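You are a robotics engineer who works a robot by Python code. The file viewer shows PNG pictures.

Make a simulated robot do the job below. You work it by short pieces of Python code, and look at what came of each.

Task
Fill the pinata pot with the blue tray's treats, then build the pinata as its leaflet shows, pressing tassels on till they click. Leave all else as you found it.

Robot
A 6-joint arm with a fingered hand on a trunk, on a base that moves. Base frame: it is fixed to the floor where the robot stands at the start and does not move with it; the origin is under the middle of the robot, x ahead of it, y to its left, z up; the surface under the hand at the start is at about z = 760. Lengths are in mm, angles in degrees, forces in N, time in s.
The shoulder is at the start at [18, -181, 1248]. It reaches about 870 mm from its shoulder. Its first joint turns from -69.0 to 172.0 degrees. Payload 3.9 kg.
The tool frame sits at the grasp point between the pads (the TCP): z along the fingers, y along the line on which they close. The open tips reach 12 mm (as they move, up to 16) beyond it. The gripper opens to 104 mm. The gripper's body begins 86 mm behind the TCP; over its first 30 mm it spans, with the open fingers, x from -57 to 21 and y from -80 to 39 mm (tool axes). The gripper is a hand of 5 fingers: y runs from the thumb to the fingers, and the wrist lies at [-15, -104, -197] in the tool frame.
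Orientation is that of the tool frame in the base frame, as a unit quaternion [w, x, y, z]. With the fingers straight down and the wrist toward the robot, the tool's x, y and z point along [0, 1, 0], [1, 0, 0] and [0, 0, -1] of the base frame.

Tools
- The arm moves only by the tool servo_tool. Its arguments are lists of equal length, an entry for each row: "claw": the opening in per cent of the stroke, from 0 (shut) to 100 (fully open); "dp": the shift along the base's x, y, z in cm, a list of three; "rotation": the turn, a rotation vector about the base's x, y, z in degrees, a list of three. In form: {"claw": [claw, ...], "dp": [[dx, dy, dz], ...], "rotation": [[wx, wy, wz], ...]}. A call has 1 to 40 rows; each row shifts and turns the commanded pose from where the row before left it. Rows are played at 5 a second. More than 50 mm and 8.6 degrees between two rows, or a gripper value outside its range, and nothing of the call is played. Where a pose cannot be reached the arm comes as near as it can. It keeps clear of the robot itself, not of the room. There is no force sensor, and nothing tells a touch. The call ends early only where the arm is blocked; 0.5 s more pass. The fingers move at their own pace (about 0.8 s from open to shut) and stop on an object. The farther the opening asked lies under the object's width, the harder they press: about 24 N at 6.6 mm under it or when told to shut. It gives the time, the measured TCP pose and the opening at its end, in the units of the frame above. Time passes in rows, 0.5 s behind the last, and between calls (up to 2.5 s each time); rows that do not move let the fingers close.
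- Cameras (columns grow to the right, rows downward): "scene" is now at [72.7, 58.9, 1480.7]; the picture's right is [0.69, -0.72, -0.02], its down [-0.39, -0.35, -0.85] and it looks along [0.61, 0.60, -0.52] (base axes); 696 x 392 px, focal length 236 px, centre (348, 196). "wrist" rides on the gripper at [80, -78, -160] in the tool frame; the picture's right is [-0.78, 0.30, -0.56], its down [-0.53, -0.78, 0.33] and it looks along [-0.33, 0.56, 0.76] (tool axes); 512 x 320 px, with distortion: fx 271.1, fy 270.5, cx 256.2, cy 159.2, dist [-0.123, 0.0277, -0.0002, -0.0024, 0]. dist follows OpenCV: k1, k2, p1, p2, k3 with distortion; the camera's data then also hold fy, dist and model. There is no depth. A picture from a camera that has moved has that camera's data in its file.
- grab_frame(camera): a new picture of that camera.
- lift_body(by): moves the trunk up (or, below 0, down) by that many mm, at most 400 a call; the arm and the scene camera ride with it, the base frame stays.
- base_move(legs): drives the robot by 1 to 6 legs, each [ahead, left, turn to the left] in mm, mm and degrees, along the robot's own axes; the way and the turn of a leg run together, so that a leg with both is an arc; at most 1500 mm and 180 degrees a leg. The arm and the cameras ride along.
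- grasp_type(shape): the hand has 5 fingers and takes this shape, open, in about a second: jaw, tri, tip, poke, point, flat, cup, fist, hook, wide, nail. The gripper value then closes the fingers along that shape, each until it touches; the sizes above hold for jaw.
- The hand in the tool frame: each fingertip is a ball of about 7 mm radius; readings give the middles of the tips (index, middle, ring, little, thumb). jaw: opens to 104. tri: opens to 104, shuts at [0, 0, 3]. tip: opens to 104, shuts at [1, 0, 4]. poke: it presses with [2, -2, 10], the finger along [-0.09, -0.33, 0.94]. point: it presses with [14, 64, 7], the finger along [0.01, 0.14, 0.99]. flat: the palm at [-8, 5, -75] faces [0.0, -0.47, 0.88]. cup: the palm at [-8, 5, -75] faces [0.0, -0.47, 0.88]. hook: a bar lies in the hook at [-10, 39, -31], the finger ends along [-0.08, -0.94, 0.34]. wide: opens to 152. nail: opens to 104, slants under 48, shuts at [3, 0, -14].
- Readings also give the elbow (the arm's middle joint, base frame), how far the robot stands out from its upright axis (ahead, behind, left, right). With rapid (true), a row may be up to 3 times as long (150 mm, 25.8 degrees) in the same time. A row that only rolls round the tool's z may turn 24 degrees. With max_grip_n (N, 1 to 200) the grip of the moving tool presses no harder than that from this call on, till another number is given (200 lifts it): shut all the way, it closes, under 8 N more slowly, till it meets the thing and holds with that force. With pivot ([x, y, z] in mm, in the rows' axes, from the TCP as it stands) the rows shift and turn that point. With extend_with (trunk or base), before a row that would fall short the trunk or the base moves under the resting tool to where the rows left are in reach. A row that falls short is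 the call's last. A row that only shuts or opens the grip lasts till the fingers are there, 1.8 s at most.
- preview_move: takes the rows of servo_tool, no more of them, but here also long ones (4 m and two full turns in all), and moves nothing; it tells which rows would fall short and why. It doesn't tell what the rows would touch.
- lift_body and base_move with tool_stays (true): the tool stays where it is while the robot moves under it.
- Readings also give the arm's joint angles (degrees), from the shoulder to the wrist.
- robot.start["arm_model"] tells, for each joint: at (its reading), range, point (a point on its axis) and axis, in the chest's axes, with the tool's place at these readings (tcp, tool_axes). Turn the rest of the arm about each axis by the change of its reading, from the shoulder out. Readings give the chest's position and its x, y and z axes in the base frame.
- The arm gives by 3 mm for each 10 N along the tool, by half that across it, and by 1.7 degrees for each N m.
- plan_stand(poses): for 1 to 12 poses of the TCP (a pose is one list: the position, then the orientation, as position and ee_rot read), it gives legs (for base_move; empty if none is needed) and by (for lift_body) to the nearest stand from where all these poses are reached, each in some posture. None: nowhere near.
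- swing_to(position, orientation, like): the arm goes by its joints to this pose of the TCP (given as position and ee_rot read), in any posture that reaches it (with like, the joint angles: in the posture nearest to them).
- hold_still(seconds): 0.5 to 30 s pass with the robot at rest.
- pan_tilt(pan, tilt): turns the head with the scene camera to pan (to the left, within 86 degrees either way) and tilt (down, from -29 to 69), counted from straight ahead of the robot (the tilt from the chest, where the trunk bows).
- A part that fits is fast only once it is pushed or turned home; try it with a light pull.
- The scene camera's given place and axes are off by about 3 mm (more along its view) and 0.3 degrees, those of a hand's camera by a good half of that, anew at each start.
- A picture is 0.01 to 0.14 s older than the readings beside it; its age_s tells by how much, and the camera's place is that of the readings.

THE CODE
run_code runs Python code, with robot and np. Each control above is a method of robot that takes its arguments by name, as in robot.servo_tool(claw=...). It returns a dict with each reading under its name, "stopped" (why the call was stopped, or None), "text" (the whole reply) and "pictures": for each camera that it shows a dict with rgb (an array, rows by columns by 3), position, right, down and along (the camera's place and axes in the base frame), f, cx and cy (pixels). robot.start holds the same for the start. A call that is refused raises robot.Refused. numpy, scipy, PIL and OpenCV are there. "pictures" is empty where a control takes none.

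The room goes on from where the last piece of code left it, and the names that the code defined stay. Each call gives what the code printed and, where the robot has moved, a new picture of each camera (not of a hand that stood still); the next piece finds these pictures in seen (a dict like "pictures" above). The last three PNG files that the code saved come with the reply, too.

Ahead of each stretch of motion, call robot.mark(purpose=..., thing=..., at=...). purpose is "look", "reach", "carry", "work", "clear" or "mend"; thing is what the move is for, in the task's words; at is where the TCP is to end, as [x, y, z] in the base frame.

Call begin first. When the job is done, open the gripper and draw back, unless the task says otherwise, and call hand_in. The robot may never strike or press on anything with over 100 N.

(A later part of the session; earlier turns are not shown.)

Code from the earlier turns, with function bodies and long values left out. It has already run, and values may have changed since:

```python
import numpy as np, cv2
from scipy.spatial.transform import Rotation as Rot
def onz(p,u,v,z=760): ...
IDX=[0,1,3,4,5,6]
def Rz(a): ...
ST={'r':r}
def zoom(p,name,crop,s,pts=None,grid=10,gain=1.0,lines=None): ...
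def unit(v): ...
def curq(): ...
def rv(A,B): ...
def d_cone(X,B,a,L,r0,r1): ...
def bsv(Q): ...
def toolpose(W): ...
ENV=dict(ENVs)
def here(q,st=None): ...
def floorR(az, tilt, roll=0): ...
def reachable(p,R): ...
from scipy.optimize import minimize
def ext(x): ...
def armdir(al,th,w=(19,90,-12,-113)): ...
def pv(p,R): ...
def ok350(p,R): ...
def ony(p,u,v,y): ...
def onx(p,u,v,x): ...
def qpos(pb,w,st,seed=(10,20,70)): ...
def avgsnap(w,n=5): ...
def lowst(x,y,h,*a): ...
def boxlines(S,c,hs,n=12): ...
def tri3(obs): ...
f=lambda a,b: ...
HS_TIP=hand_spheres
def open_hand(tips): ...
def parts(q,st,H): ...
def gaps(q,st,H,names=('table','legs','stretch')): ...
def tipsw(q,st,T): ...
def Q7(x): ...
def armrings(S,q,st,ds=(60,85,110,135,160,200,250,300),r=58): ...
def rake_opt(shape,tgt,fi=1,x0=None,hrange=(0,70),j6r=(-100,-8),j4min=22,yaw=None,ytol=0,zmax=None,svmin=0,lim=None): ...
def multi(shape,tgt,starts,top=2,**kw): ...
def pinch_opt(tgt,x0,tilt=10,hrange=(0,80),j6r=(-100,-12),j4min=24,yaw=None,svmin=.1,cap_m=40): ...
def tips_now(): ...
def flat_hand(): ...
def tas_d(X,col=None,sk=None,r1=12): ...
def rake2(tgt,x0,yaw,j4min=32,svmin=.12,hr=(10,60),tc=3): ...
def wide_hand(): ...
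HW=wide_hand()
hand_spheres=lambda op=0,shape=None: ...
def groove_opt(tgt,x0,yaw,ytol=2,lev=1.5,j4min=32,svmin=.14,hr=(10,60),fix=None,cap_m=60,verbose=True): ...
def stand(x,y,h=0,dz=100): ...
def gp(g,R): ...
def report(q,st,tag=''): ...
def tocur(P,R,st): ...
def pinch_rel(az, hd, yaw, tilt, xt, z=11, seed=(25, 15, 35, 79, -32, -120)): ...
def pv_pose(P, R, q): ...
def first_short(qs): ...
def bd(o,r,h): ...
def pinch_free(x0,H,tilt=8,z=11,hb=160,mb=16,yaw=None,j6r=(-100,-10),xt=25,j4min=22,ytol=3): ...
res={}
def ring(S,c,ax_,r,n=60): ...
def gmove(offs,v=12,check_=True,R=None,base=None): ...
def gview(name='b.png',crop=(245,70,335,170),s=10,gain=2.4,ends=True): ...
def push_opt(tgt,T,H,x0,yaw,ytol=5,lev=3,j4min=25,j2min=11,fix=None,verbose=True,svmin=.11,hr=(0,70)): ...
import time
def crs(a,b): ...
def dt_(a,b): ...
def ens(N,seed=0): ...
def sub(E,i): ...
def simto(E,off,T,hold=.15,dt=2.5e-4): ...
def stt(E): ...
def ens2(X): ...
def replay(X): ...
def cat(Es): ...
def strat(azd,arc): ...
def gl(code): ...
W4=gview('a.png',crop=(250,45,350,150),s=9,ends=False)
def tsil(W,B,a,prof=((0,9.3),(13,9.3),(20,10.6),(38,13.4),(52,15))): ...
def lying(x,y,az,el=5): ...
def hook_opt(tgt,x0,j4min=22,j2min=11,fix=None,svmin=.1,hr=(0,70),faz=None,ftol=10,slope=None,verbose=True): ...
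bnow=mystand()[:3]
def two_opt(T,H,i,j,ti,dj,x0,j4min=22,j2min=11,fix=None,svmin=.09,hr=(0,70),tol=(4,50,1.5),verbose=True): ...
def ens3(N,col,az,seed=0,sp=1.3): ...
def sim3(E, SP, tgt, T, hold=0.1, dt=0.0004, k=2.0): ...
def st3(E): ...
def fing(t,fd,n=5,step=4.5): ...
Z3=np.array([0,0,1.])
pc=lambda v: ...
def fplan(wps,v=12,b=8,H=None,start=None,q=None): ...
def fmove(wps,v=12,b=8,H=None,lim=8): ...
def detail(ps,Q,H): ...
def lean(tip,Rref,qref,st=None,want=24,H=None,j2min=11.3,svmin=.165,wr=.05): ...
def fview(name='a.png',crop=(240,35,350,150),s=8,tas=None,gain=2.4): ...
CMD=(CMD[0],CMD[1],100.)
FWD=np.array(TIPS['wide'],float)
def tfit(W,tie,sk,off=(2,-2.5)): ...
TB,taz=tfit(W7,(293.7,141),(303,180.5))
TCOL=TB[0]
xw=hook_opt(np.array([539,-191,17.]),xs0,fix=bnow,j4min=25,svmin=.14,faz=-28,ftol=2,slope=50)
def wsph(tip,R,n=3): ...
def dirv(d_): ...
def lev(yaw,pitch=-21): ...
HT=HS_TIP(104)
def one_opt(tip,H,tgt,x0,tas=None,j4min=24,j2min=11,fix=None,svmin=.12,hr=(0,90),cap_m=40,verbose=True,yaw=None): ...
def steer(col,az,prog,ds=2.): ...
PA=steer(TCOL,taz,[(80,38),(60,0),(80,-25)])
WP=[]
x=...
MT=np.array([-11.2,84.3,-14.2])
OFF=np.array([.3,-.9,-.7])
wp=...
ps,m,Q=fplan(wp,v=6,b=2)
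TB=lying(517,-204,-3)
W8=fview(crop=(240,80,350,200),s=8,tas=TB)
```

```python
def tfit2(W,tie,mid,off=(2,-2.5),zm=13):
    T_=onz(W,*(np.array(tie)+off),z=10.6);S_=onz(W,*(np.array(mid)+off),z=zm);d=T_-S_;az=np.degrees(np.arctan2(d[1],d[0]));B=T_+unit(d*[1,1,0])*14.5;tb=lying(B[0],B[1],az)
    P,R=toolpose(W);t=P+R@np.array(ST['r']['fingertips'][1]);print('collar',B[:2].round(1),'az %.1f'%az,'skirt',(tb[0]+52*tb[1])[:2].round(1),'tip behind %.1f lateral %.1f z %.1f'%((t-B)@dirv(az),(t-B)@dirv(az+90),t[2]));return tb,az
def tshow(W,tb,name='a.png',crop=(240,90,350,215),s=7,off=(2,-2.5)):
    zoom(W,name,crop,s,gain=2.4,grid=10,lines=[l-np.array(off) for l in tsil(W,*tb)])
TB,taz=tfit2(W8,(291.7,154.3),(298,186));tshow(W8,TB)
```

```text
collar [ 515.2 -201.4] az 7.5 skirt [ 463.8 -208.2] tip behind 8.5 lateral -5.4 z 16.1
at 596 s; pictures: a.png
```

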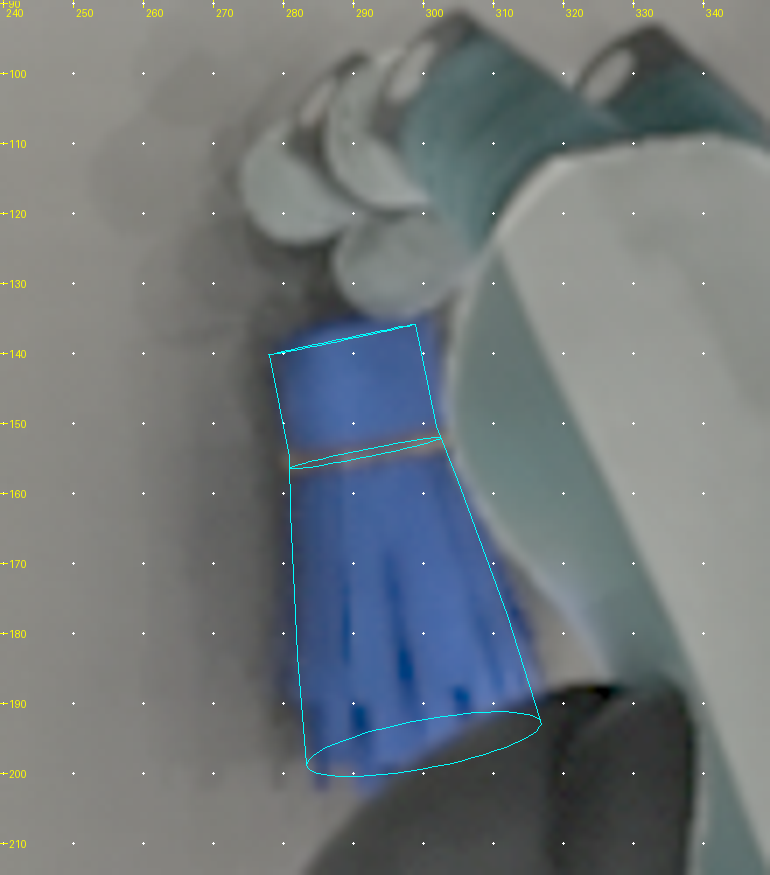

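```python
TB=lying(516.7,-202.4,4.3);taz=4.3;TCOL=TB[0];TSK=TB[0]+52*TB[1];tshow(W8,TB)
IT=np.array([0,59,3.5]);apex=TCOL*[1,1,0]+dirv(taz)*108
x=np.r_[bnow,30,13,25,-9,-30,110,10.];WB=[]
for da,yw in ((-1.5,-62),(8,-58),(16,-54),(24,-50)):
    a_=taz-da;g_=apex-dirv(a_)*(108+35)-dirv(a_+90)*19+(0,0,8.5);c_=apex-dirv(a_)*108
    for fx,ya in ((bnow,None),(bnow,(yw,4))): x=one_opt(IT,HT,g_,x,lying(c_[0],c_[1],a_),svmin=.15,j4min=25,cap_m=22,fix=fx,yaw=ya)
    WB.append((g_,here(Q7(x[3:9]),lowst(*bnow))[1],Q7(x[3:9])))
t0=time.time();n_=30;cases=[(z_,t_) for z_ in (8.3,10) for t_ in (30,37)]
SP=np.repeat(np.array([fing(TCOL*[1,1,0]-dirv(taz)*t_-dirv(taz+90)*22+Z3*z_,unit(np.array([0,.25,-1])),n=2,step=6) for z_,t_ in cases]),n_,0)
E=cat([ens3(n_,TCOL,taz,sp=1.) for _ in cases]);out=[]
for d_ in (dirv(90)*22,dirv(87)*42,dirv(83)*62): E=sim3(E,SP,d_,.9,hold=.5);out.append((*st3(E),E['Fm']))
for i,cs in enumerate(cases):
    sl=slice(n_*i,n_*i+n_);print(cs,[(pc(o[0][sl,0]),pc(o[0][sl,1]),pc(o[1][sl])) for o in out],'F',np.percentile(np.max([o[3][sl] for o in out],0),[50,90]).round(1))
```

```text
[ 484. -228.    8.] margin -13.1 ok base [-18. -44.  45.] q [  27.   14.   25.   -7.  -21. -163.] sv 0.150 yaw -131 pitch -37 roll 17 {'str/hand': -14}
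[ 484. -228.    8.] margin -15.5 BAD base [-18. -44.  45.] q [  24.   14.   26.  -15.  -18. -163.] sv 0.136 yaw -122 pitch -38 roll 18 {'str/hand': -16}
[ 480. -204.    8.] margin -8.3 ok base [-18. -44.  45.] q [  23.   13.   30.  -16.  -21. -163.] sv 0.165 yaw -121 pitch -38 roll 18 {'str/hand': -14}
[ 480. -204.    8.] margin -1.7 BAD base [-18. -44.  45.] q [  24.   12.   27.  -27.  -21. -163.] sv 0.140 yaw -111 pitch -33 roll 21 {'str/hand': -12}
[ 481. -184.    8.] margin 0.9 ok base [-18. -44.  45.] q [  23.   11.   30.  -25.  -20. -163.] sv 0.150 yaw -113 pitch -36 roll 19 {'str/hand': -11}
[ 481. -184.    8.] margin 0.9 BAD base [-18. -44.  45.] q [  23.   11.   30.  -25.  -20. -163.] sv 0.150 yaw -113 pitch -36 roll 19 {'str/hand': -11}
[ 483. -164.    8.] margin -3.5 ok base [-18. -44.  45.] q [  22.   11.   34.  -19.  -18. -163.] sv 0.150 yaw -117 pitch -42 roll 17 {'str/hand': -14}
[ 483. -164.    8.] margin -3.5 BAD base [-18. -44.  45.] q [  22.   11.   34.  -19.  -18. -163.] sv 0.150 yaw -117 pitch -42 roll 17 {'str/hand': -14}
(8.3, 30) [([516, 517, 519], [-197, -185, -176], [-18, -7, 0]), ([517, 520, 522], [-191, -170, -161], [-46, -16, -4]), ([522, 526, 529], [-177, -155, -142], [-61, -24, -6])] F [ 0.2 20.2]
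(8.3, 37) [([516, 517, 519], [-199, -185, -177], [-18, -7, -1]), ([517, 518, 522], [-195, -172, -163], [-47, -17, -5]), ([520, 525, 529], [-184, -158, -147], [-64, -24, -9])] F [ 0.2 20.1]
(10, 30) [([516, 517, 519], [-197, -195, -176], [-11, -2, 1]), ([517, 518, 522], [-191, -188, -161], [-24, -7, -2]), ([521, 523, 527], [-178, -155, -141], [-34, -18, 18])] F [ 0.5 20.4]
(10, 37) [([516, 517, 519], [-199, -196, -176], [-18, -6, 0]), ([517, 518, 522], [-195, -189, -162], [-45, -10, -4]), ([517, 523, 528], [-184, -155, -146], [-65, -20, 14])] F [ 0.3 20.3]
at 596 s; pictures: a.png
```

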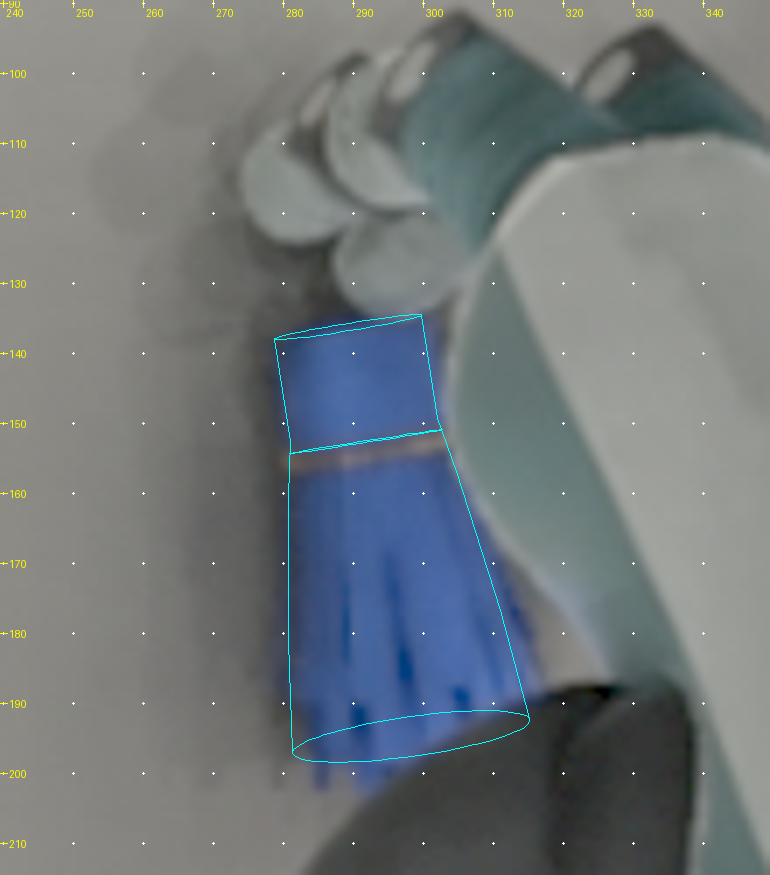

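```python
WB=[]
for da,yw in ((-1.5,-62),(8,-58),(16,-54),(24,-50)):
    a_=taz-da;g_=apex-dirv(a_)*(108+35)-dirv(a_+90)*19+(0,0,8.5)
    for fx,ya in ((None,None),(bnow,None),(bnow,(yw,4))): x=one_opt(IT,HT,g_,np.r_[bnow,29,12,27,-9,-30,110,10.],None,svmin=.14,j4min=24,cap_m=22,fix=fx,yaw=ya)
    WB.append((g_,here(Q7(x[3:9]),lowst(*bnow))[1],Q7(x[3:9])));print()
```

```text
[ 484. -228.    8.] margin 2.7 ok base [  2. -51.  45.] q [ 27.  11.  24. -22. -31. 119.] sv 0.157 yaw -57 pitch -14 roll -6 {'tab/upper': 3, 'str/hand': 1}
[ 484. -228.    8.] margin -13.1 ok base [-18. -44.  45.] q [ 27.  14.  24.  -8. -27. 113.] sv 0.147 yaw -61 pitch -18 roll -1 {'str/hand': -15}
[ 484. -228.    8.] margin -13.1 ok base [-18. -44.  45.] q [ 27.  14.  24.  -8. -27. 113.] sv 0.147 yaw -61 pitch -18 roll -1 {'str/hand': -15}

[ 480. -204.    8.] margin 21.0 ok base [-19. -70.  49.] q [ 27.  11.  24. -22. -27. 163.] sv 0.149 yaw -87 pitch -19 roll 13 {'tab/upper': 21, 'leg/hand': 22, 'str/hand': 20}
[ 480. -204.    8.] margin 19.6 ok base [-18. -44.  45.] q [ 28.  12.  24. -17. -27. 163.] sv 0.149 yaw -95 pitch -22 roll 14 {'tab/upper': 20, 'str/hand': 19}
[ 480. -204.    8.] margin 16.2 ok base [-18. -44.  45.] q [ 28.  12.  24. -19. -29. 124.] sv 0.153 yaw -62 pitch -16 roll -0 {'tab/upper': 20, 'str/hand': 16}

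[ 481. -184.    8.] margin 22.0 ok base [-20. -44.  45.] q [ 28.  12.  29. -10. -33. 110.] sv 0.199 yaw -58 pitch -19 roll -3 {'tab/upper': 22, 'str/hand': 26}
[ 481. -184.    8.] margin 22.0 ok base [-18. -44.  45.] q [ 27.  12.  30. -11. -32. 110.] sv 0.212 yaw -57 pitch -19 roll -3 {'tab/upper': 22, 'str/hand': 24}
[ 481. -184.    8.] margin 22.0 ok base [-18. -44.  45.] q [ 27.  12.  30. -11. -32. 110.] sv 0.211 yaw -56 pitch -19 roll -3 {'tab/upper': 22, 'str/hand': 24}

[ 483. -164.    8.] margin 22.0 ok base [-20. -43.  46.] q [ 28.  11.  29. -10. -33. 110.] sv 0.207 yaw -57 pitch -19 roll -3 {'tab/upper': 22}
[ 483. -164.    8.] margin 22.0 ok base [-18. -44.  45.] q [ 27.  11.  32.  -8. -34. 110.] sv 0.231 yaw -58 pitch -21 roll -1 {'tab/upper': 22}
[ 483. -164.    8.] margin 22.0 ok base [-18. -44.  45.] q [ 27.  11.  32. -10. -33. 106.] sv 0.234 yaw -53 pitch -20 roll -2 {'tab/upper': 23}
at 596 s; pictures: none, as the robot has not moved
```

```python
for col_,a_ in ((TCOL[:2],taz),((497,-213),-9),((478,-221),-22)):
    c_=np.r_[col_,0];tb=lying(c_[0],c_[1],a_);g_=c_-dirv(a_)*36-dirv(a_+90)*23+(0,0,8.7);print('collar',col_,a_)
    for i in (1,2):
        for fx in (None,bnow): x=one_opt(FWD[i],HW,g_,np.r_[bnow,29,12,27,-9,-35,130,10.],tb,svmin=.14,j4min=24,cap_m=22,fix=fx)
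    x=one_opt(IT,HT,g_,np.r_[bnow,29,12,27,-9,-35,130,10.],None,svmin=.14,j4min=24,cap_m=22,fix=bnow)
```

```text
collar [ 516.7 -202.4] 4.3
[ 483. -228.    9.] margin 12.2 ok base [-11. -48.  42.] q [ 31.  11.  24. -10. -27. 131.] sv 0.150 yaw -77 pitch -22 roll 6 {'tab/upper': 12, 'str/hand': 12, 'str/wrist': 17}
[ 483. -228.    9.] margin 8.2 ok base [-18. -44.  45.] q [ 30.  13.  24.  -2. -26. 127.] sv 0.144 yaw -77 pitch -23 roll 5 {'str/hand': 8, 'str/wrist': 12}
[ 483. -228.    9.] margin 11.2 ok base [ -8. -49.  42.] q [ 29.  11.  25. -19. -22. 147.] sv 0.140 yaw -80 pitch -24 roll 13 {'tab/upper': 11, 'str/hand': 11, 'str/wrist': 16}
[ 483. -228.    9.] margin 5.5 ok base [-18. -44.  45.] q [ 29.  14.  24.  -7. -20. 140.] sv 0.140 yaw -80 pitch -25 roll 12 {'str/hand': 6, 'str/wrist': 9}
[ 483. -228.    9.] margin -8.5 ok base [-18. -44.  45.] q [ 28.  14.  24.  -8. -25. 163.] sv 0.145 yaw -102 pitch -25 roll 14 {'str/hand': -20}
collar (497, -213) -9
[ 458. -230.    9.] margin 15.7 ok base [-16. -45.  42.] q [ 32.  11.  24.  -7. -31. 140.] sv 0.150 yaw -90 pitch -22 roll 6 {'tab/upper': 16, 'str/hand': 16}
[ 458. -230.    9.] margin 15.3 ok base [-18. -44.  45.] q [ 30.  13.  24.  -3. -30. 140.] sv 0.145 yaw -90 pitch -22 roll 6 {'tab/upper': 15, 'str/hand': 15}
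[ 458. -230.    9.] margin 16.2 ok base [-13. -46.  43.] q [ 29.  11.  24. -21. -25. 163.] sv 0.143 yaw -93 pitch -23 roll 15 {'tab/upper': 16, 'str/hand': 16}
[ 458. -230.    9.] margin 13.7 ok base [-18. -44.  45.] q [ 28.  12.  24. -17. -23. 163.] sv 0.140 yaw -92 pitch -24 roll 15 {'str/hand': 14}
[ 458. -230.    9.] margin 5.8 ok base [-18. -44.  45.] q [ 27.  12.  24. -16. -30. 163.] sv 0.154 yaw -97 pitch -19 roll 12 {'leg/hand': 6, 'str/hand': 5}
collar (478, -221) -22
[ 436. -229.    9.] margin -19.3 ok base [-11. -23.  39.] q [ 33.  16.  28.  24. -39. 138.] sv 0.140 yaw -121 pitch -30 roll -1 {'str/hand': -21}
[ 436. -229.    9.] margin 9.8 ok base [-18. -44.  45.] q [ 31.  13.  24.   1. -34. 150.] sv 0.142 yaw -103 pitch -22 roll 6 {'tab/upper': 14, 'leg/hand': 11, 'str/hand': 10}
[ 436. -229.    9.] margin -13.4 ok base [-14. -43.  38.] q [ 35.  13.  24.   5. -34. 163.] sv 0.140 yaw -126 pitch -30 roll 9 {'str/hand': -13}
[ 436. -229.    9.] margin -11.4 ok base [-18. -44.  45.] q [ 19.  14.  39.   1. -26. 163.] sv 0.281 yaw -106 pitch -33 roll 14 {'str/hand': -11}
[ 436. -229.    9.] margin 8.9 ok base [-18. -44.  45.] q [ 28.  11.  24. -11. -40. 105.] sv 0.158 yaw -59 pitch -16 roll -15 {'leg/hand': 9, 'str/hand': 9}
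at 596 s; pictures: none, as the robot has not moved
```

```python
def lvl(tip,yaw,x0,dz=0,ytol=3,fix=bnow,cap_m=20,j4min=24.5,svmin=.14,pitch=None):
    def un(x): return Q7(x[3:9]),lowst(*x[:3])
    def cons(x):
        q,st=un(x);g=gaps(q,st,HW[::2]);p,R=here(q,st);t=tipsw(q,st,FWD);e=(np.degrees(np.arctan2(*(t[0]-t[2])[1::-1]))-90-yaw+180)%360-180;d=t[0,2]-t[1,2]-dz
        c=[] if pitch is None else [pitch-np.degrees(np.arcsin(R[2,1]))]
        return np.array([v-x[9] for v in g.values()]+[ytol-e,ytol+e,5*(.5-d),5*(.5+d),(bsv(q[None])[0]-svmin)*500]+c)/10
    bb=[(-300,90),(-400,500),(0,90)] if fix is None else [(v-.01,v+.01) for v in fix]
    r=minimize(lambda x:-x[9]/10+.002*((x[3:9]-x0[3:9])**2).sum()/10,x0,method='SLSQP',constraints=[dict(type='ineq',fun=cons),dict(type='eq',fun=lambda x:(tipsw(*un(x),FWD[1:2])[0]-tip)/10)],bounds=bb+[(-60,160),(11,100),(j4min,120),(-155,155),(-100,-10),(-163,163),(-80,cap_m)],options=dict(maxiter=150,ftol=1e-5))
    q,st=un(r.x);p,R=here(q,st);print(np.round(tip),'margin %.1f'%r.x[9],'ok' if cons(r.x).min()>-.05 else 'BAD',r.x[:3].round(),q[IDX].round(),'sv %.3f'%bsv(q[None])[0],'pitch %.0f'%np.degrees(np.arcsin(R[2,1])),tipsw(q,st,FWD[[0,2]]).round().tolist(),{k[0][:3]+'/'+k[1]:round(v) for k,v in gaps(q,st,HW).items() if v<r.x[9]+5});return r.x,R
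x=np.r_[bnow,30,13,24,-2,-26,127,10.];SD=[]
for tp,yw,dz in [((474,-230,8.8),-72,1),((472,-215,8.8),-72,.5),((469,-198,8.8),-72,0),((466,-178,8.8),-72,0),((463,-160,8.8),-72,0)]:
    x,R_=lvl(np.array(tp,float),yw,x,dz);SD.append((np.array(tp,float),R_))
def wsph2(tip,R): return np.vstack([fing(tip+R@(FWD[i]-FWD[1]),R@unit(np.array([0,.2,1.])),n=2,step=6) for i in range(3)])
t0=time.time();n_=40;E=ens3(n_,TCOL,taz,sp=1.);SP=np.repeat(wsph2(*SD[0])[None],n_,0);out=[]
for tp,_ in SD[1:]: E=sim3(E,SP,tp-SD[0][0],.8,hold=.4);out.append((*st3(E),E['Fm']))
for i in np.argsort(E['muf'])[::2]: print('muf %.2f mu %.2f'%(E['muf'][i],E['mu'][i]),[(*o[0][i,:2].round().astype(int).tolist(),int(o[1][i]),round(float(o[3][i]),1)) for o in out])
```

```text
[ 474. -230.    9.] margin 10.5 ok [-18. -44.  45.] [ 29.  13.  24.  -3. -29. 123.] sv 0.151 pitch -22 [[490.0, -225.0, 10.0], [458.0, -237.0, 10.0]] {'str/hand': 10, 'str/wrist': 15}
[ 472. -215.    9.] margin 17.2 ok [-18. -44.  45.] [ 28.  13.  30.   4. -33. 116.] sv 0.202 pitch -25 [[488.0, -210.0, 10.0], [456.0, -222.0, 10.0]] {'tab/upper': 17, 'str/hand': 17, 'str/wrist': 21}
[ 469. -198.    9.] margin 17.3 ok [-18. -44.  45.] [ 28.  14.  34.  11. -37. 111.] sv 0.239 pitch -28 [[485.0, -193.0, 9.0], [453.0, -206.0, 11.0]] {'tab/upper': 17}
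[ 466. -178.    9.] margin 19.3 ok [-18. -44.  45.] [ 27.  13.  37.  10. -39. 112.] sv 0.267 pitch -29 [[482.0, -173.0, 9.0], [450.0, -186.0, 11.0]] {'tab/upper': 19}
[ 463. -160.    9.] margin 20.0 ok [-18. -44.  45.] [ 28.  12.  38.  10. -40. 112.] sv 0.280 pitch -30 [[479.0, -155.0, 9.0], [447.0, -168.0, 11.0]] {'tab/upper': 20}
muf 0.71 mu 1.05 [(518, -190, -3, 0.1), (519, -176, -11, 0.1), (523, -162, -19, 0.1), (527, -153, -24, 0.1)]
muf 0.74 mu 0.83 [(516, -191, 0, 0.1), (517, -177, -7, 0.1), (520, -161, -15, 0.1), (523, -151, -21, 0.1)]
muf 0.79 mu 0.85 [(516, -182, -2, 0.1), (517, -167, -7, 0.0), (521, -149, -14, 0.1), (529, -126, -23, 0.0)]
muf 0.80 mu 1.17 [(517, -187, -3, 0.1), (520, -167, -14, 0.1), (524, -153, -21, 0.0), (525, -152, -22, 0.0)]
muf 0.87 mu 1.09 [(516, -190, -3, 0.0), (518, -176, -11, 0.1), (523, -160, -21, 0.1), (528, -149, -30, 0.1)]
muf 0.89 mu 1.10 [(516, -191, -1, 0.1), (517, -177, -8, 0.1), (520, -160, -16, 0.1), (524, -151, -22, 0.1)]
muf 0.90 mu 1.19 [(516, -188, -2, 0.1), (517, -173, -8, 0.1), (522, -154, -17, 0.2), (523, -150, -19, 0.0)]
muf 0.96 mu 0.81 [(516, -192, -3, 0.1), (518, -179, -12, 0.1), (522, -165, -22, 0.1), (526, -156, -29, 0.1)]
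muf 0.98 mu 0.91 [(517, -187, -1, 0.1), (518, -170, -9, 0.2), (522, -153, -17, 0.2), (525, -146, -20, 0.0)]
muf 0.99 mu 0.82 [(516, -187, 0, 0.1), (517, -171, -7, 0.2), (521, -153, -16, 0.2), (522, -148, -18, 0.0)]
muf 1.09 mu 0.99 [(515, -199, 2, 4.0), (515, -193, -1, 9.2), (515, -187, -6, 16.7), (514, -159, 7, 17.9)]
muf 1.09 mu 1.15 [(516, -198, 2, 3.3), (515, -192, 0, 8.1), (516, -185, -5, 15.4), (517, -168, -5, 17.4)]
muf 1.11 mu 1.17 [(517, -198, 1, 3.3), (517, -192, -2, 8.4), (519, -158, 14, 18.2), (503, -125, 39, 13.1)]
muf 1.14 mu 1.19 [(517, -198, 3, 3.8), (516, -193, -1, 9.1), (517, -187, -6, 16.3), (517, -172, -9, 23.0)]
muf 1.19 mu 1.01 [(516, -199, 0, 3.4), (516, -193, -3, 8.3), (517, -187, -8, 15.4), (515, -161, 5, 18.4)]
muf 1.27 mu 0.86 [(518, -200, -14, 0.6), (516, -189, -26, 0.5), (512, -173, -36, 0.4), (519, -164, -41, 0.3)]
muf 1.28 mu 1.09 [(518, -198, 2, 3.1), (517, -192, 0, 8.0), (518, -185, -5, 15.2), (509, -189, -30, 25.6)]
muf 1.31 mu 1.14 [(516, -198, 0, 3.4), (516, -193, -3, 8.2), (517, -187, -8, 15.3), (508, -174, -16, 39.1)]
muf 1.34 mu 1.02 [(516, -197, 3, 3.5), (515, -192, -1, 8.7), (516, -186, -6, 16.0), (485, -197, -63, 35.8)]
muf 1.37 mu 1.16 [(516, -198, 3, 3.6), (516, -193, 0, 8.7), (516, -185, -5, 16.2), (515, -162, 3, 17.4)]
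at 596 s; pictures: none, as the robot has not moved
```

```python
FL=FWD;MT=np.array([-11.2,83.3,-13.7])
Rm,qm_=lean((520,-209,36),CMD[1],curq(),H=HW,want=17,wr=.2);Rn,qn_=lean((476,-230,36),SD[0][1],Q7([25,13,35,-3,-33,123]),H=HW,want=17,wr=.3)
wp=[((526,-207,27),CMD[1]),((520,-209,38),Rm),((476,-231,37),Rn),(np.array([474,-231.5,13]),SD[0][1])]
ps,m,Q=fplan(wp,v=14,b=6);detail(ps,Q,HW);print([round(float((d_cone(p+HW[:,:3]@R.T,TB[0],TB[1],50,9.3,14)-HW[:,3]).min())) for p,R,_ in ps])
```

```text
[ 520. -209.   36.] margin 17 [ 23.  14.  40.  -6. -38.  89.] turn [-3. -0. -1.] finger [ 0.47 -0.49 -0.73] tips [[530.0, -195.0, 35.0], [512.0, -224.0, 40.0]]
[ 476. -230.   36.] margin 17 [ 22.  13.  42.  -6. -41. 127.] turn [-4. -0. -1.] finger [ 0.19 -0.66 -0.72] tips [[492.0, -225.0, 37.0], [460.0, -237.0, 38.0]]
19 rows, clear 9 ik 0.0001 sv 0.21 j2 13.4 [ 26.  13.  30.  -2. -31. 122.]
[ 525. -207.   26.] [ 26.  15.  35.  -3. -33.  85.] {'tab/upper': 19, 'str/hand': 13}
[ 520. -209.   37.] [ 23.  14.  40.  -6. -38.  89.] {'str/hand': 16}
[ 517. -212.   38.] [ 22.  14.  41.  -6. -39.  91.] {'str/hand': 16}
[ 515. -214.   38.] [ 22.  14.  41.  -6. -39.  94.] {'str/hand': 16}
[ 512. -216.   38.] [ 22.  14.  41.  -6. -39.  96.] {'str/hand': 15}
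[ 510. -218.   39.] [ 22.  14.  41.  -6. -39.  99.] {'str/hand': 15}
[ 507. -220.   39.] [ 22.  14.  41.  -6. -39. 101.] {'str/hand': 15}
[ 504. -221.   39.] [ 22.  14.  41.  -6. -40. 104.] {'str/hand': 15}
[ 502. -223.   39.] [ 22.  14.  42.  -6. -40. 106.] {'str/hand': 15}
[ 499. -224.   39.] [ 22.  14.  42.  -6. -40. 109.] {'str/hand': 15}
[ 496. -226.   38.] [ 22.  14.  42.  -6. -40. 111.] {'str/hand': 15}
[ 493. -227.   38.] [ 22.  14.  42.  -6. -40. 114.] {'str/hand': 15}
[ 490. -228.   38.] [ 22.  14.  42.  -6. -41. 116.] {'str/hand': 15}
[ 487. -229.   38.] [ 22.  14.  42.  -6. -41. 118.] {'str/hand': 15}
[ 483. -230.   38.] [ 22.  14.  42.  -6. -41. 121.] {'str/hand': 15}
[ 480. -230.   37.] [ 22.  13.  42.  -6. -41. 123.] {'str/hand': 15}
[ 477. -231.   37.] [ 22.  13.  42.  -5. -41. 126.] {'str/hand': 16}
[ 475. -231.   23.] [ 24.  13.  36.  -3. -36. 124.] {'str/hand': 12}
[ 474. -231.   13.] [ 26.  13.  30.  -2. -31. 122.] {'tab/upper': 19, 'str/hand': 9, 'str/wrist': 16}
[4, 12, 13, 13, 13, 13, 13, 13, 13, 14, 14, 14, 15, 15, 15, 14, 14, 6, 3]
at 596 s; pictures: none, as the robot has not moved
```

```python
wp=[((526,-207,27),CMD[1]),((520,-209,38),Rm),((476,-232,37),Rn),(np.array([474,-231.5,10]),Rz(0)@SD[0][1])]
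robot.mark(purpose='mend',thing='blue tassel on the floor',at=[float(v) for v in wp[-1][0]-wp[-1][1]@MT])
fmove(wp,v=14,b=6,lim=7)
W9=fview(crop=(220,70,350,200),s=7,tas=TB)
```

```text
20 rows, clear 9 ik 0.0001 sv 0.17 j2 13.3 [ 28.  13.  26.  -2. -29. 122.]
every row is in reach
t 600.3 at [ 464.1 -147.7   27.8] err [ 1.5   1.49 -0.83] rot [ 0.1   0.16 -0.19] grip 151.7
joints [ 27.5  13.2  27.9  -2.1 -30.3 122.5] tips [[492.1, -225.8, 10.6], [475.3, -230.1, 8.8], [459.7, -235.8, 10.8]] [[6.3, 83.2, -14.7], [-11.1, 83.5, -13.6], [-27.6, 83.9, -16.6]]
at 600 s; pictures: scene, wrist, a.png
```

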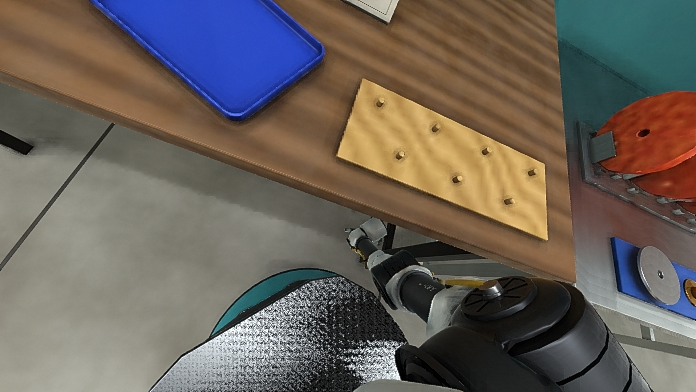

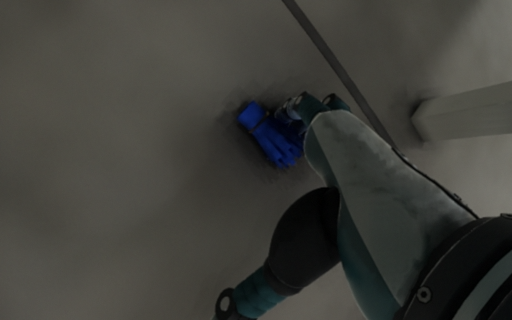

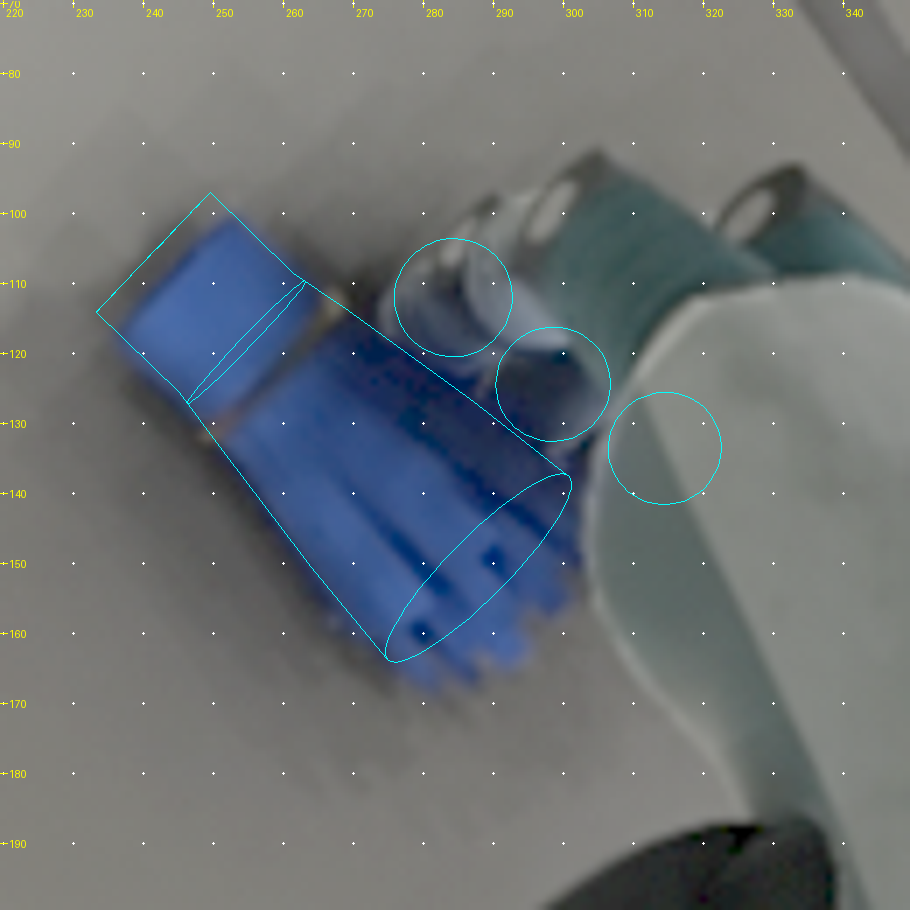

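```python
robot.mark(purpose='mend',thing='blue tassel on the floor',at=[float(v) for v in SD[1][0]-SD[1][1]@MT])
fmove([(np.array([471,-216,9.3]),SD[1][1])],v=5,lim=7)
W10=fview(crop=(200,70,340,210),s=6,tas=TB)
```

```text
5 rows, clear 11 ik 0.0000 sv 0.18 j2 13.3 [ 27.  14.  31.   5. -33. 116.]
every row is in reach
t 601.7 at [ 460.8 -133.7   31.1] err [ 0.31  0.83 -0.65] rot [-0.1   0.14 -0.3 ] grip 151.7
joints [ 26.4  13.5  33.    4.4 -34.6 117.1] tips [[487.8, -211.1, 9.8], [471.0, -215.4, 8.6], [455.4, -221.1, 11.0]] [[6.3, 83.2, -14.7], [-11.1, 83.5, -13.6], [-27.6, 83.9, -16.6]]
at 602 s; pictures: scene, wrist, a.png
```

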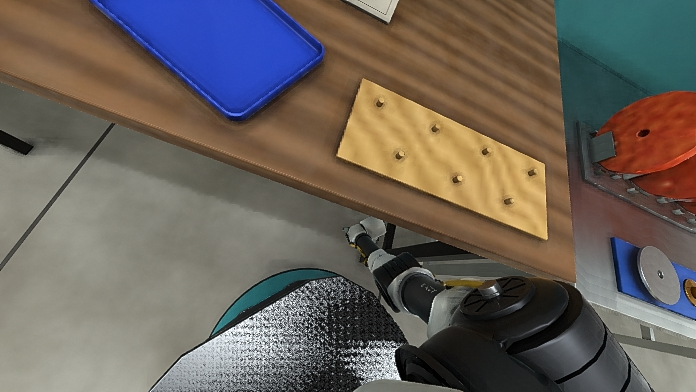

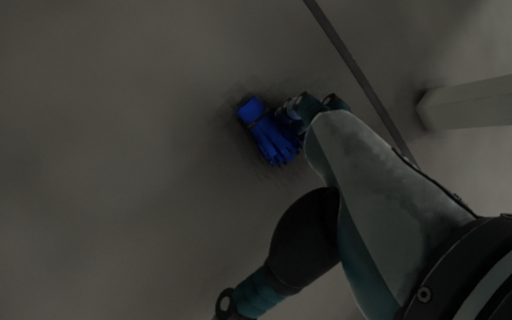

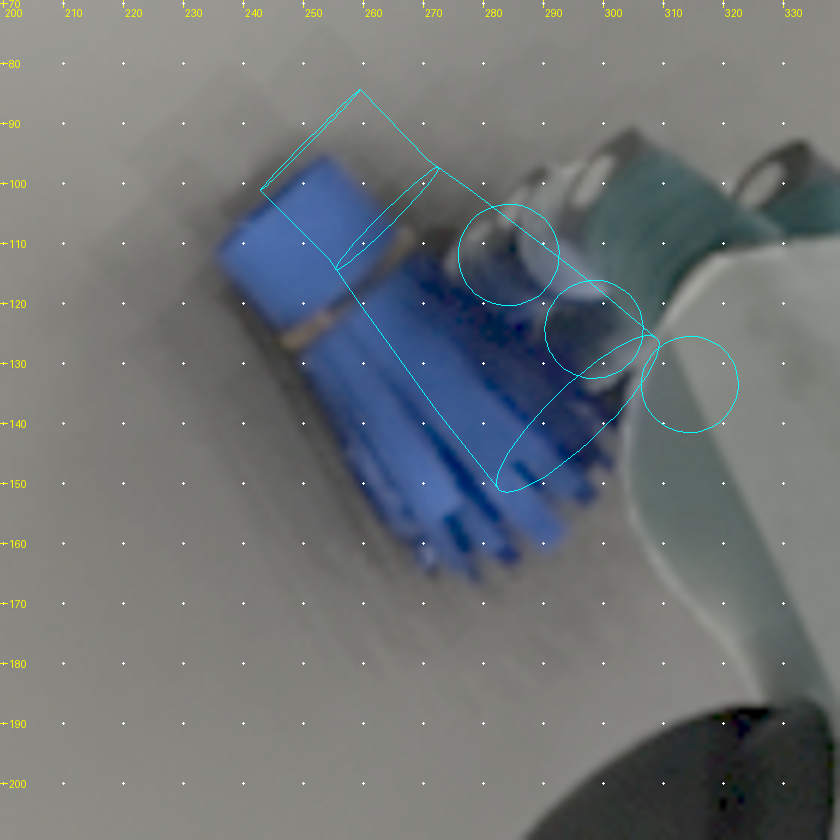

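```python
TB,taz=tfit2(W10,(257.3,117.3),(286,155),zm=14)
wp=[(np.array([470,-198,9.3]),SD[2][1]),(np.array([469,-178,9.3]),SD[3][1]),(np.array([469,-165,9.3]),SD[4][1])]
robot.mark(purpose='mend',thing='blue tassel on the floor',at=[float(v) for v in wp[-1][0]-wp[-1][1]@MT])
fmove(wp,v=6,lim=7)
W11=fview(crop=(190,50,340,200),s=6)
```

```text
collar [ 514.1 -196.4] az -3.6 skirt [ 462.4 -193.1] tip behind -42.6 lateral -25.9 z 7.9
9 rows, clear 18 ik 0.0001 sv 0.22 j2 12.7 [ 28.  13.  37.  12. -40. 111.]
every row is in reach
t 604.0 at [460.3 -84.3  38.1] err [-0.09  1.22 -0.54] rot [-0.16  0.07 -0.13] grip 151.7
joints [ 27.4  12.6  38.9  10.9 -41.2 112. ] tips [[485.7, -159.8, 9.3], [468.8, -164.0, 8.8], [453.4, -169.9, 11.7]] [[6.3, 83.2, -14.7], [-11.1, 83.5, -13.6], [-27.6, 83.9, -16.6]]
at 605 s; pictures: scene, wrist, a.png
```

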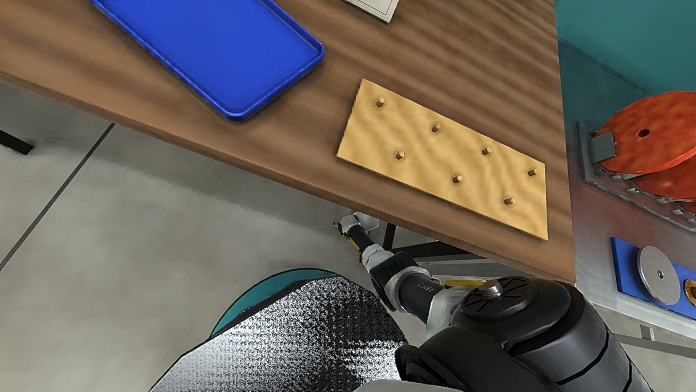

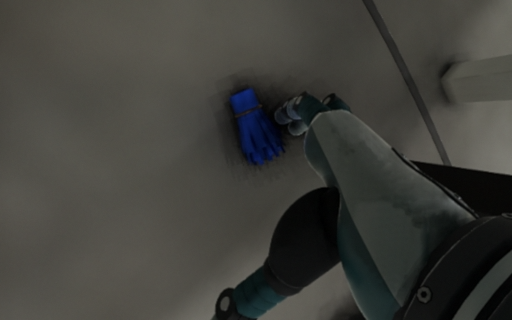

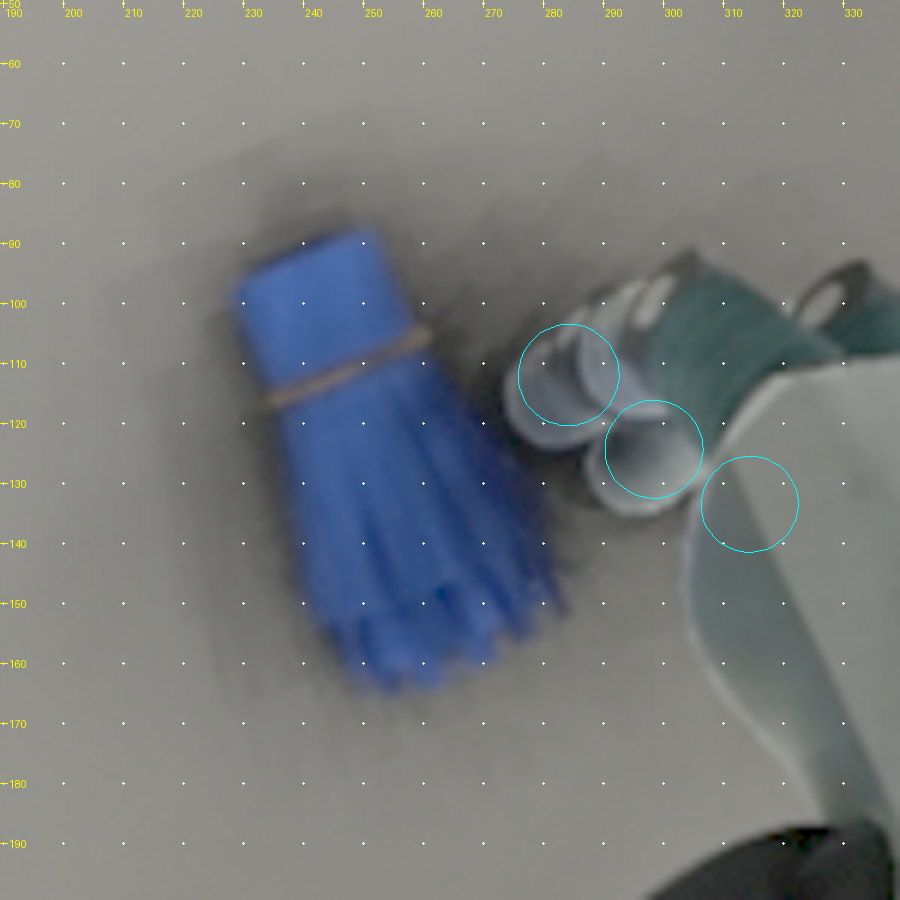

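```python
TB,taz=tfit2(W11,(247.5,110.5),(264.3,155.5),zm=14);tshow(W11,TB,crop=(200,70,310,180));TCOL=TB[0];TSK=TB[0]+52*TB[1]
try:
    for k_,v in res.items(): print(k_,[ (round(float(r_[0]),2),r_[1][IDX].round().tolist(),r_[2].round().tolist()) for r_ in (v if isinstance(v,list) else [v])][:2])
except Exception as e: print('res',e,type(res))
H46=HS_TIP(46)[::2]
for yw in (-150,-135,-120,-105,-90,-75,-60,-45,-30,0,30):
    o=[pinch_free(np.array(x_,float),H46,tilt=12,z=11.5,yaw=yw,j4min=25) for x_ in ([22,12,40,-10,-40,(17-yw+180)%360-180],[18,12,42,40,-35,(-30-yw+180)%360-180],[18,12,42,-50,-35,np.clip(50-yw,-160,160)])]
    r_=max(o,key=lambda r:r[0]);print(yw,'sv %.2f'%r_[0],r_[1][IDX].round(),r_[2].round(),'pitch %.0f roll %.0f'%tuple(np.degrees(np.arcsin(r_[3][2,[1,0]]))))
```

```text
collar [ 520.4 -144.8] az -20.1 skirt [ 471.7 -127. ] tip behind -42.0 lateral -38.0 z 9.5
-180 [(0.11, [20.0, 11.0, 25.0, 22.0, -46.0, 160.0], [63.0, -353.0, 14.0])]
-150 [(0.17, [26.0, 11.0, 30.0, 155.0, 45.0, -6.0], [193.0, -352.0, 14.0])]
-120 [(0.31, [19.0, 11.0, 43.0, 155.0, 44.0, -39.0], [208.0, -325.0, 14.0])]
-90 [(0.34, [16.0, 12.0, 46.0, 153.0, 41.0, -66.0], [193.0, -324.0, 14.0])]
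-60 [(0.32, [16.0, 11.0, 48.0, 143.0, 34.0, -87.0], [208.0, -325.0, 14.0])]
-30 [(0.23, [18.0, 11.0, 47.0, 134.0, 24.0, -108.0], [247.0, -327.0, 14.0])]
0 [(0.12, [16.0, 11.0, 45.0, 94.0, -21.0, -80.0], [238.0, -229.0, 14.0])]
30 [(0.19, [15.0, 11.0, 47.0, 79.0, -30.0, -96.0], [208.0, -235.0, 14.0])]
60 [(0.2, [23.0, 11.0, 41.0, 67.0, -42.0, -114.0], [227.0, -244.0, 14.0])]
90 [(0.19, [25.0, 11.0, 39.0, 67.0, -43.0, -144.0], [261.0, -251.0, 14.0])]
-150 sv 0.15 [ 18.  11.  26.   8. -39. 143.] [  80. -381.   15.] pitch -12 roll -7
-135 sv -1.00 [ 18.  11.  25.  -2. -36. 136.] [  88. -394.   16.] pitch -12 roll -8
-120 sv -1.00 [ 18.  11.  25. -13. -31. 133.] [ 104. -405.   18.] pitch -12 roll -7
-105 sv -1.00 [ 17.  11.  25. -21. -25. 127.] [ 123. -403.   17.] pitch -15 roll -6
-90 sv -1.00 [ 11.  11.  25. -72. -12. 163.] [ 141. -364.   16.] pitch -15 roll 1
-75 sv -1.00 [ 12.  11.  25. -88. -14. 163.] [ 157. -353.   15.] pitch -12 roll -1
-60 sv 0.12 [  12.   11.   25. -104.  -16.  163.] [ 168. -342.   15.] pitch -9 roll -5
-45 sv 0.13 [  16.   11.   25. -120.  -16.  163.] [ 219. -324.   15.] pitch -7 roll -6
-30 sv 0.13 [  19.   11.   25. -129.  -15.  163.] [ 254. -309.   15.] pitch -6 roll -6
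0 sv 0.15 [ 17.  11.  46.  74. -20. -62.] [ 244. -258.   15.] pitch -12 roll 11
30 sv 0.22 [ 14.  11.  48.  70. -30. -87.] [ 195. -247.   15.] pitch -12 roll 8
at 605 s; pictures: a.png
```

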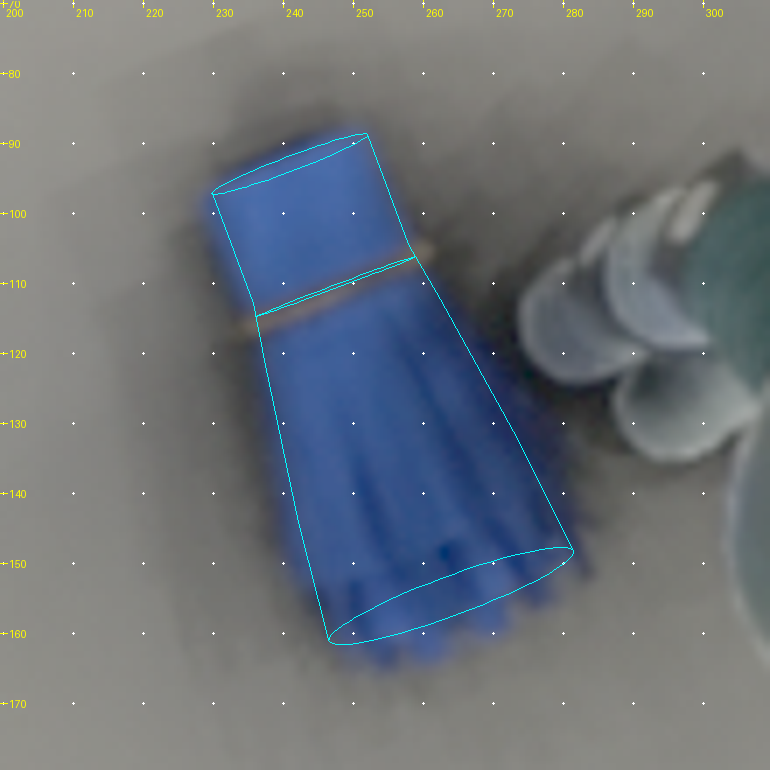

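```python
ax=dirv(taz);nn=dirv(taz+90);x=np.r_[bnow,29,13,28,-5,-28,70,10.];PS=[]
for s_ in (-12,10,35,55):
    tp=TCOL*[1,1,0]-ax*s_-nn*8.5+(0,0,12);x,R_=lvl(tp,taz,x,0,ytol=2,j4min=26,svmin=.15);PS.append((tp,R_))
t0=time.time();n_=24;cases=[(z_,d_) for z_ in (0,4) for d_ in (0,8,-8)];E=cat([ens3(n_,TCOL,taz,sp=2.) for _ in cases]);SP=np.repeat(np.array([wsph2(PS[0][0]+Z3*z_,PS[0][1]) for z_,d_ in cases]),n_,0);DV=np.repeat(np.array([-dirv(taz+d_) for z_,d_ in cases]),n_,0);out=[]
for s_ in (60,160): E=sim3(E,SP,DV*s_,.8);out.append((*st3(E),E['Fm']))
for i,cs in enumerate(cases):
    sl=slice(n_*i,n_*i+n_);print(cs,[(pc(o[0][sl,0]),pc(o[0][sl,1]),pc(o[1][sl])) for o in out],'F',np.percentile(out[1][3][sl],[50,90]).round(1))
```

```text
[ 529. -157.   12.] margin 20.0 ok [-18. -44.  45.] [ 28.  12.  29.  -8. -22.  77.] sv 0.185 pitch -22 [[535.0, -141.0, 12.0], [525.0, -174.0, 14.0]] {'tab/upper': 20}
[ 508. -149.   12.] margin 20.0 ok [-18. -44.  45.] [ 24.  11.  37.  -5. -27.  75.] sv 0.259 pitch -24 [[515.0, -134.0, 12.0], [504.0, -166.0, 14.0]] {}
[ 485. -141.   12.] margin 20.0 ok [-18. -44.  45.] [ 21.  11.  45.   5. -34.  71.] sv 0.355 pitch -29 [[492.0, -126.0, 13.0], [479.0, -157.0, 14.0]] {}
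[ 466. -134.   12.] margin 20.0 ok [-18. -44.  45.] [ 19.  11.  50.  10. -38.  67.] sv 0.402 pitch -33 [[474.0, -119.0, 12.0], [461.0, -151.0, 14.0]] {}
(0, 0) [([469, 470, 473], [-131, -128, -125], [-52, -26, -21]), ([376, 378, 398], [-102, -94, -91], [-69, -24, -21])] F [1.8 8.4]
(0, 8) [([468, 470, 473], [-138, -134, -130], [-48, -22, -13]), ([373, 377, 388], [-114, -110, -107], [-45, 4, 13])] F [3.6 6.6]
(0, -8) [([471, 474, 476], [-124, -122, -119], [-40, -31, -22]), ([384, 387, 391], [-79, -76, -73], [-70, -33, -23])] F [1.9 4.5]
(4, 0) [([471, 473, 475], [-131, -129, -125], [-55, -41, 2]), ([387, 401, 404], [-105, -96, -88], [-67, -47, 7])] F [4.5 6. ]
(4, 8) [([470, 472, 474], [-138, -137, -130], [-58, -42, -2]), ([381, 391, 412], [-124, -113, -101], [-51, -35, 24])] F [3.4 6. ]
(4, -8) [([474, 476, 477], [-125, -123, -122], [-38, -31, -27]), ([388, 397, 406], [-83, -79, -75], [-73, -61, -24])] F [4.7 6.9]
at 605 s; pictures: none, as the robot has not moved
```

```python
t0=time.time();n_=24;cases=[(z_,e_) for z_ in (10,14,18) for e_ in (-2,0,2)];E=cat([ens3(n_,TCOL,taz,sp=1.3) for _ in cases]);SP=np.repeat(np.array([wsph2(TCOL*[1,1,0]+ax*11+nn*e_+Z3*z_,PS[0][1]) for z_,e_ in cases]),n_,0);out=[]
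for s_ in (60,130,220): E=sim3(E,SP,-ax*s_,.6);out.append((*st3(E),E['Fm']))
for i,cs in enumerate(cases):
    sl=slice(n_*i,n_*i+n_);print(cs,[(pc(o[0][sl,0]),pc(o[1][sl])) for o in out],'F',np.percentile(np.max([o[3][sl] for o in out],0),[50,90]).round(1))
```

```text
(10, -2) [([469, 470, 472], [-37, -28, -24]), ([403, 406, 410], [-64, -45, -29]), ([320, 332, 345], [-72, -64, -50])] F [ 7.4 10.6]
(10, 0) [([469, 470, 473], [-25, -18, -13]), ([403, 404, 407], [-32, -15, -2]), ([319, 322, 327], [-57, -7, 31])] F [2.6 5.6]
(10, 2) [([469, 470, 473], [-14, -10, -5]), ([404, 406, 408], [-7, 10, 30]), ([326, 337, 343], [15, 26, 38])] F [6.8 9.5]
(14, -2) [([468, 469, 471], [-35, -27, -23]), ([403, 405, 408], [-61, -41, -30]), ([321, 336, 347], [-74, -64, -51])] F [5.8 7.5]
(14, 0) [([469, 469, 472], [-25, -18, -13]), ([403, 404, 407], [-33, -15, 1]), ([319, 323, 332], [-60, 0, 36])] F [2.7 7.1]
(14, 2) [([469, 469, 471], [-16, -9, -5]), ([403, 405, 407], [-7, 11, 27]), ([325, 338, 343], [19, 35, 39])] F [4.7 7.3]
(18, -2) [([471, 474, 476], [-27, -25, -22]), ([407, 411, 416], [-45, -28, -23]), ([325, 348, 358], [-81, -30, -18])] F [5.3 6.2]
(18, 0) [([469, 474, 476], [-22, -19, -17]), ([404, 410, 412], [-27, -19, -10]), ([325, 342, 350], [-36, -19, 16])] F [4.4 5.5]
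(18, 2) [([470, 474, 476], [-18, -14, -10]), ([405, 409, 426], [-15, -10, 16]), ([340, 348, 363], [-30, -5, 45])] F [4.8 9.9]
at 605 s; pictures: none, as the robot has not moved
```

```python
OFF=np.array([-.3,-1.1,.6]);TCOL=TB[0]+ax*.7
x=np.r_[bnow,28,12,29,-8,-22,77,10.];PS=[]
for s_ in (-12,15,38,58):
    tp=TCOL*[1,1,0]-ax*s_+(0,0,13);x,R_=lvl(tp,taz-2,x,0,ytol=3,j4min=27,svmin=.16);PS.append((tp+OFF,R_))
Rm,qm_=lean((490,-165,36),Rot.from_rotvec(rv(CMD[1],PS[0][1])*.35).as_matrix()@CMD[1],curq(),H=HW,want=20,wr=.3,j2min=11.5);Rn,qn_=lean(PS[0][0]+(0,0,22),PS[0][1],Q7([24,13,38,-5,-28,77]),H=HW,want=20,wr=.3,j2min=11.5)
wp=[((471,-168,24),CMD[1]),((490,-165,37),Rm),(PS[0][0]+(0,0,23),Rn),PS[0]]
ps,m,Q=fplan(wp,v=18,b=8);print([round(float((d_cone(p+HW[:,:3]@R.T,TB[0],TB[1],50,9.8,14.5)-HW[:,3]).min())) for p,R,_ in ps])
robot.mark(purpose='mend',thing='blue tassel on the floor',at=[float(v) for v in wp[-1][0]-wp[-1][1]@MT])
assert min(float((d_cone(p+HW[:,:3]@R.T,TB[0],TB[1],50,9.8,14.5)-HW[:,3]).min()) for p,R,_ in ps)>.5
fmove(wp,v=18,b=8)
W12=fview(crop=(240,90,350,215),s=7);tshow(W12,TB,'b.png')
```

```text
[ 532. -149.   13.] margin 19.3 ok [-18. -44.  45.] [ 29.  11.  28. -12. -22.  82.] sv 0.166 pitch -21 [[539.0, -134.0, 13.0], [528.0, -166.0, 15.0]] {'tab/upper': 19}
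[ 507. -140.   13.] margin 20.0 ok [-18. -44.  45.] [ 24.  11.  40.  -1. -30.  72.] sv 0.296 pitch -26 [[514.0, -124.0, 14.0], [503.0, -157.0, 15.0]] {}
[ 485. -132.   13.] margin 20.0 ok [-18. -44.  45.] [ 21.  11.  46.   6. -36.  68.] sv 0.368 pitch -30 [[493.0, -117.0, 13.0], [481.0, -149.0, 15.0]] {}
[ 467. -125.   13.] margin 20.0 ok [-18. -44.  45.] [ 20.  11.  50.  11. -40.  67.] sv 0.407 pitch -34 [[474.0, -110.0, 13.0], [461.0, -142.0, 15.0]] {}
[ 490. -165.   36.] margin 20 [ 20.  13.  52.   4. -44. 102.] turn [0. 0. 0.] finger [ 0.3  -0.49 -0.82] tips [[504.0, -155.0, 37.0], [477.0, -177.0, 38.0]]
[ 532.03 -150.28   35.6 ] margin 20 [ 21.  12.  45.  -7. -31.  79.] turn [-0. -0. -0.] finger [ 0.59 -0.29 -0.75] tips [[538.0, -135.0, 36.0], [527.0, -167.0, 38.0]]
19 rows, clear 20 ik 0.0000 sv 0.18 j2 11.5 [ 28.  12.  29. -11. -22.  81.]
[9, 11, 11, 11, 12, 12, 13, 12, 12, 11, 11, 11, 12, 13, 13, 13, 13, 5, 4]
19 rows, clear 20 ik 0.0000 sv 0.18 j2 11.5 [ 28.  12.  29. -11. -22.  81.]
every row is in reach
t 608.9 at [ 462.6 -103.7   29.2] err [ 0.72  1.26 -1.07] rot [ 0.22 -0.11 -0.08] grip 151.7
joints [ 27.1  11.5  30.7 -11.2 -22.7  81.5] tips [[540.4, -133.3, 13.2], [532.9, -149.0, 12.3], [527.2, -164.6, 15.2]] [[6.3, 83.2, -14.7], [-11.1, 83.5, -13.6], [-27.6, 83.9, -16.6]]
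at 609 s; pictures: scene, wrist, a.png, b.png
```

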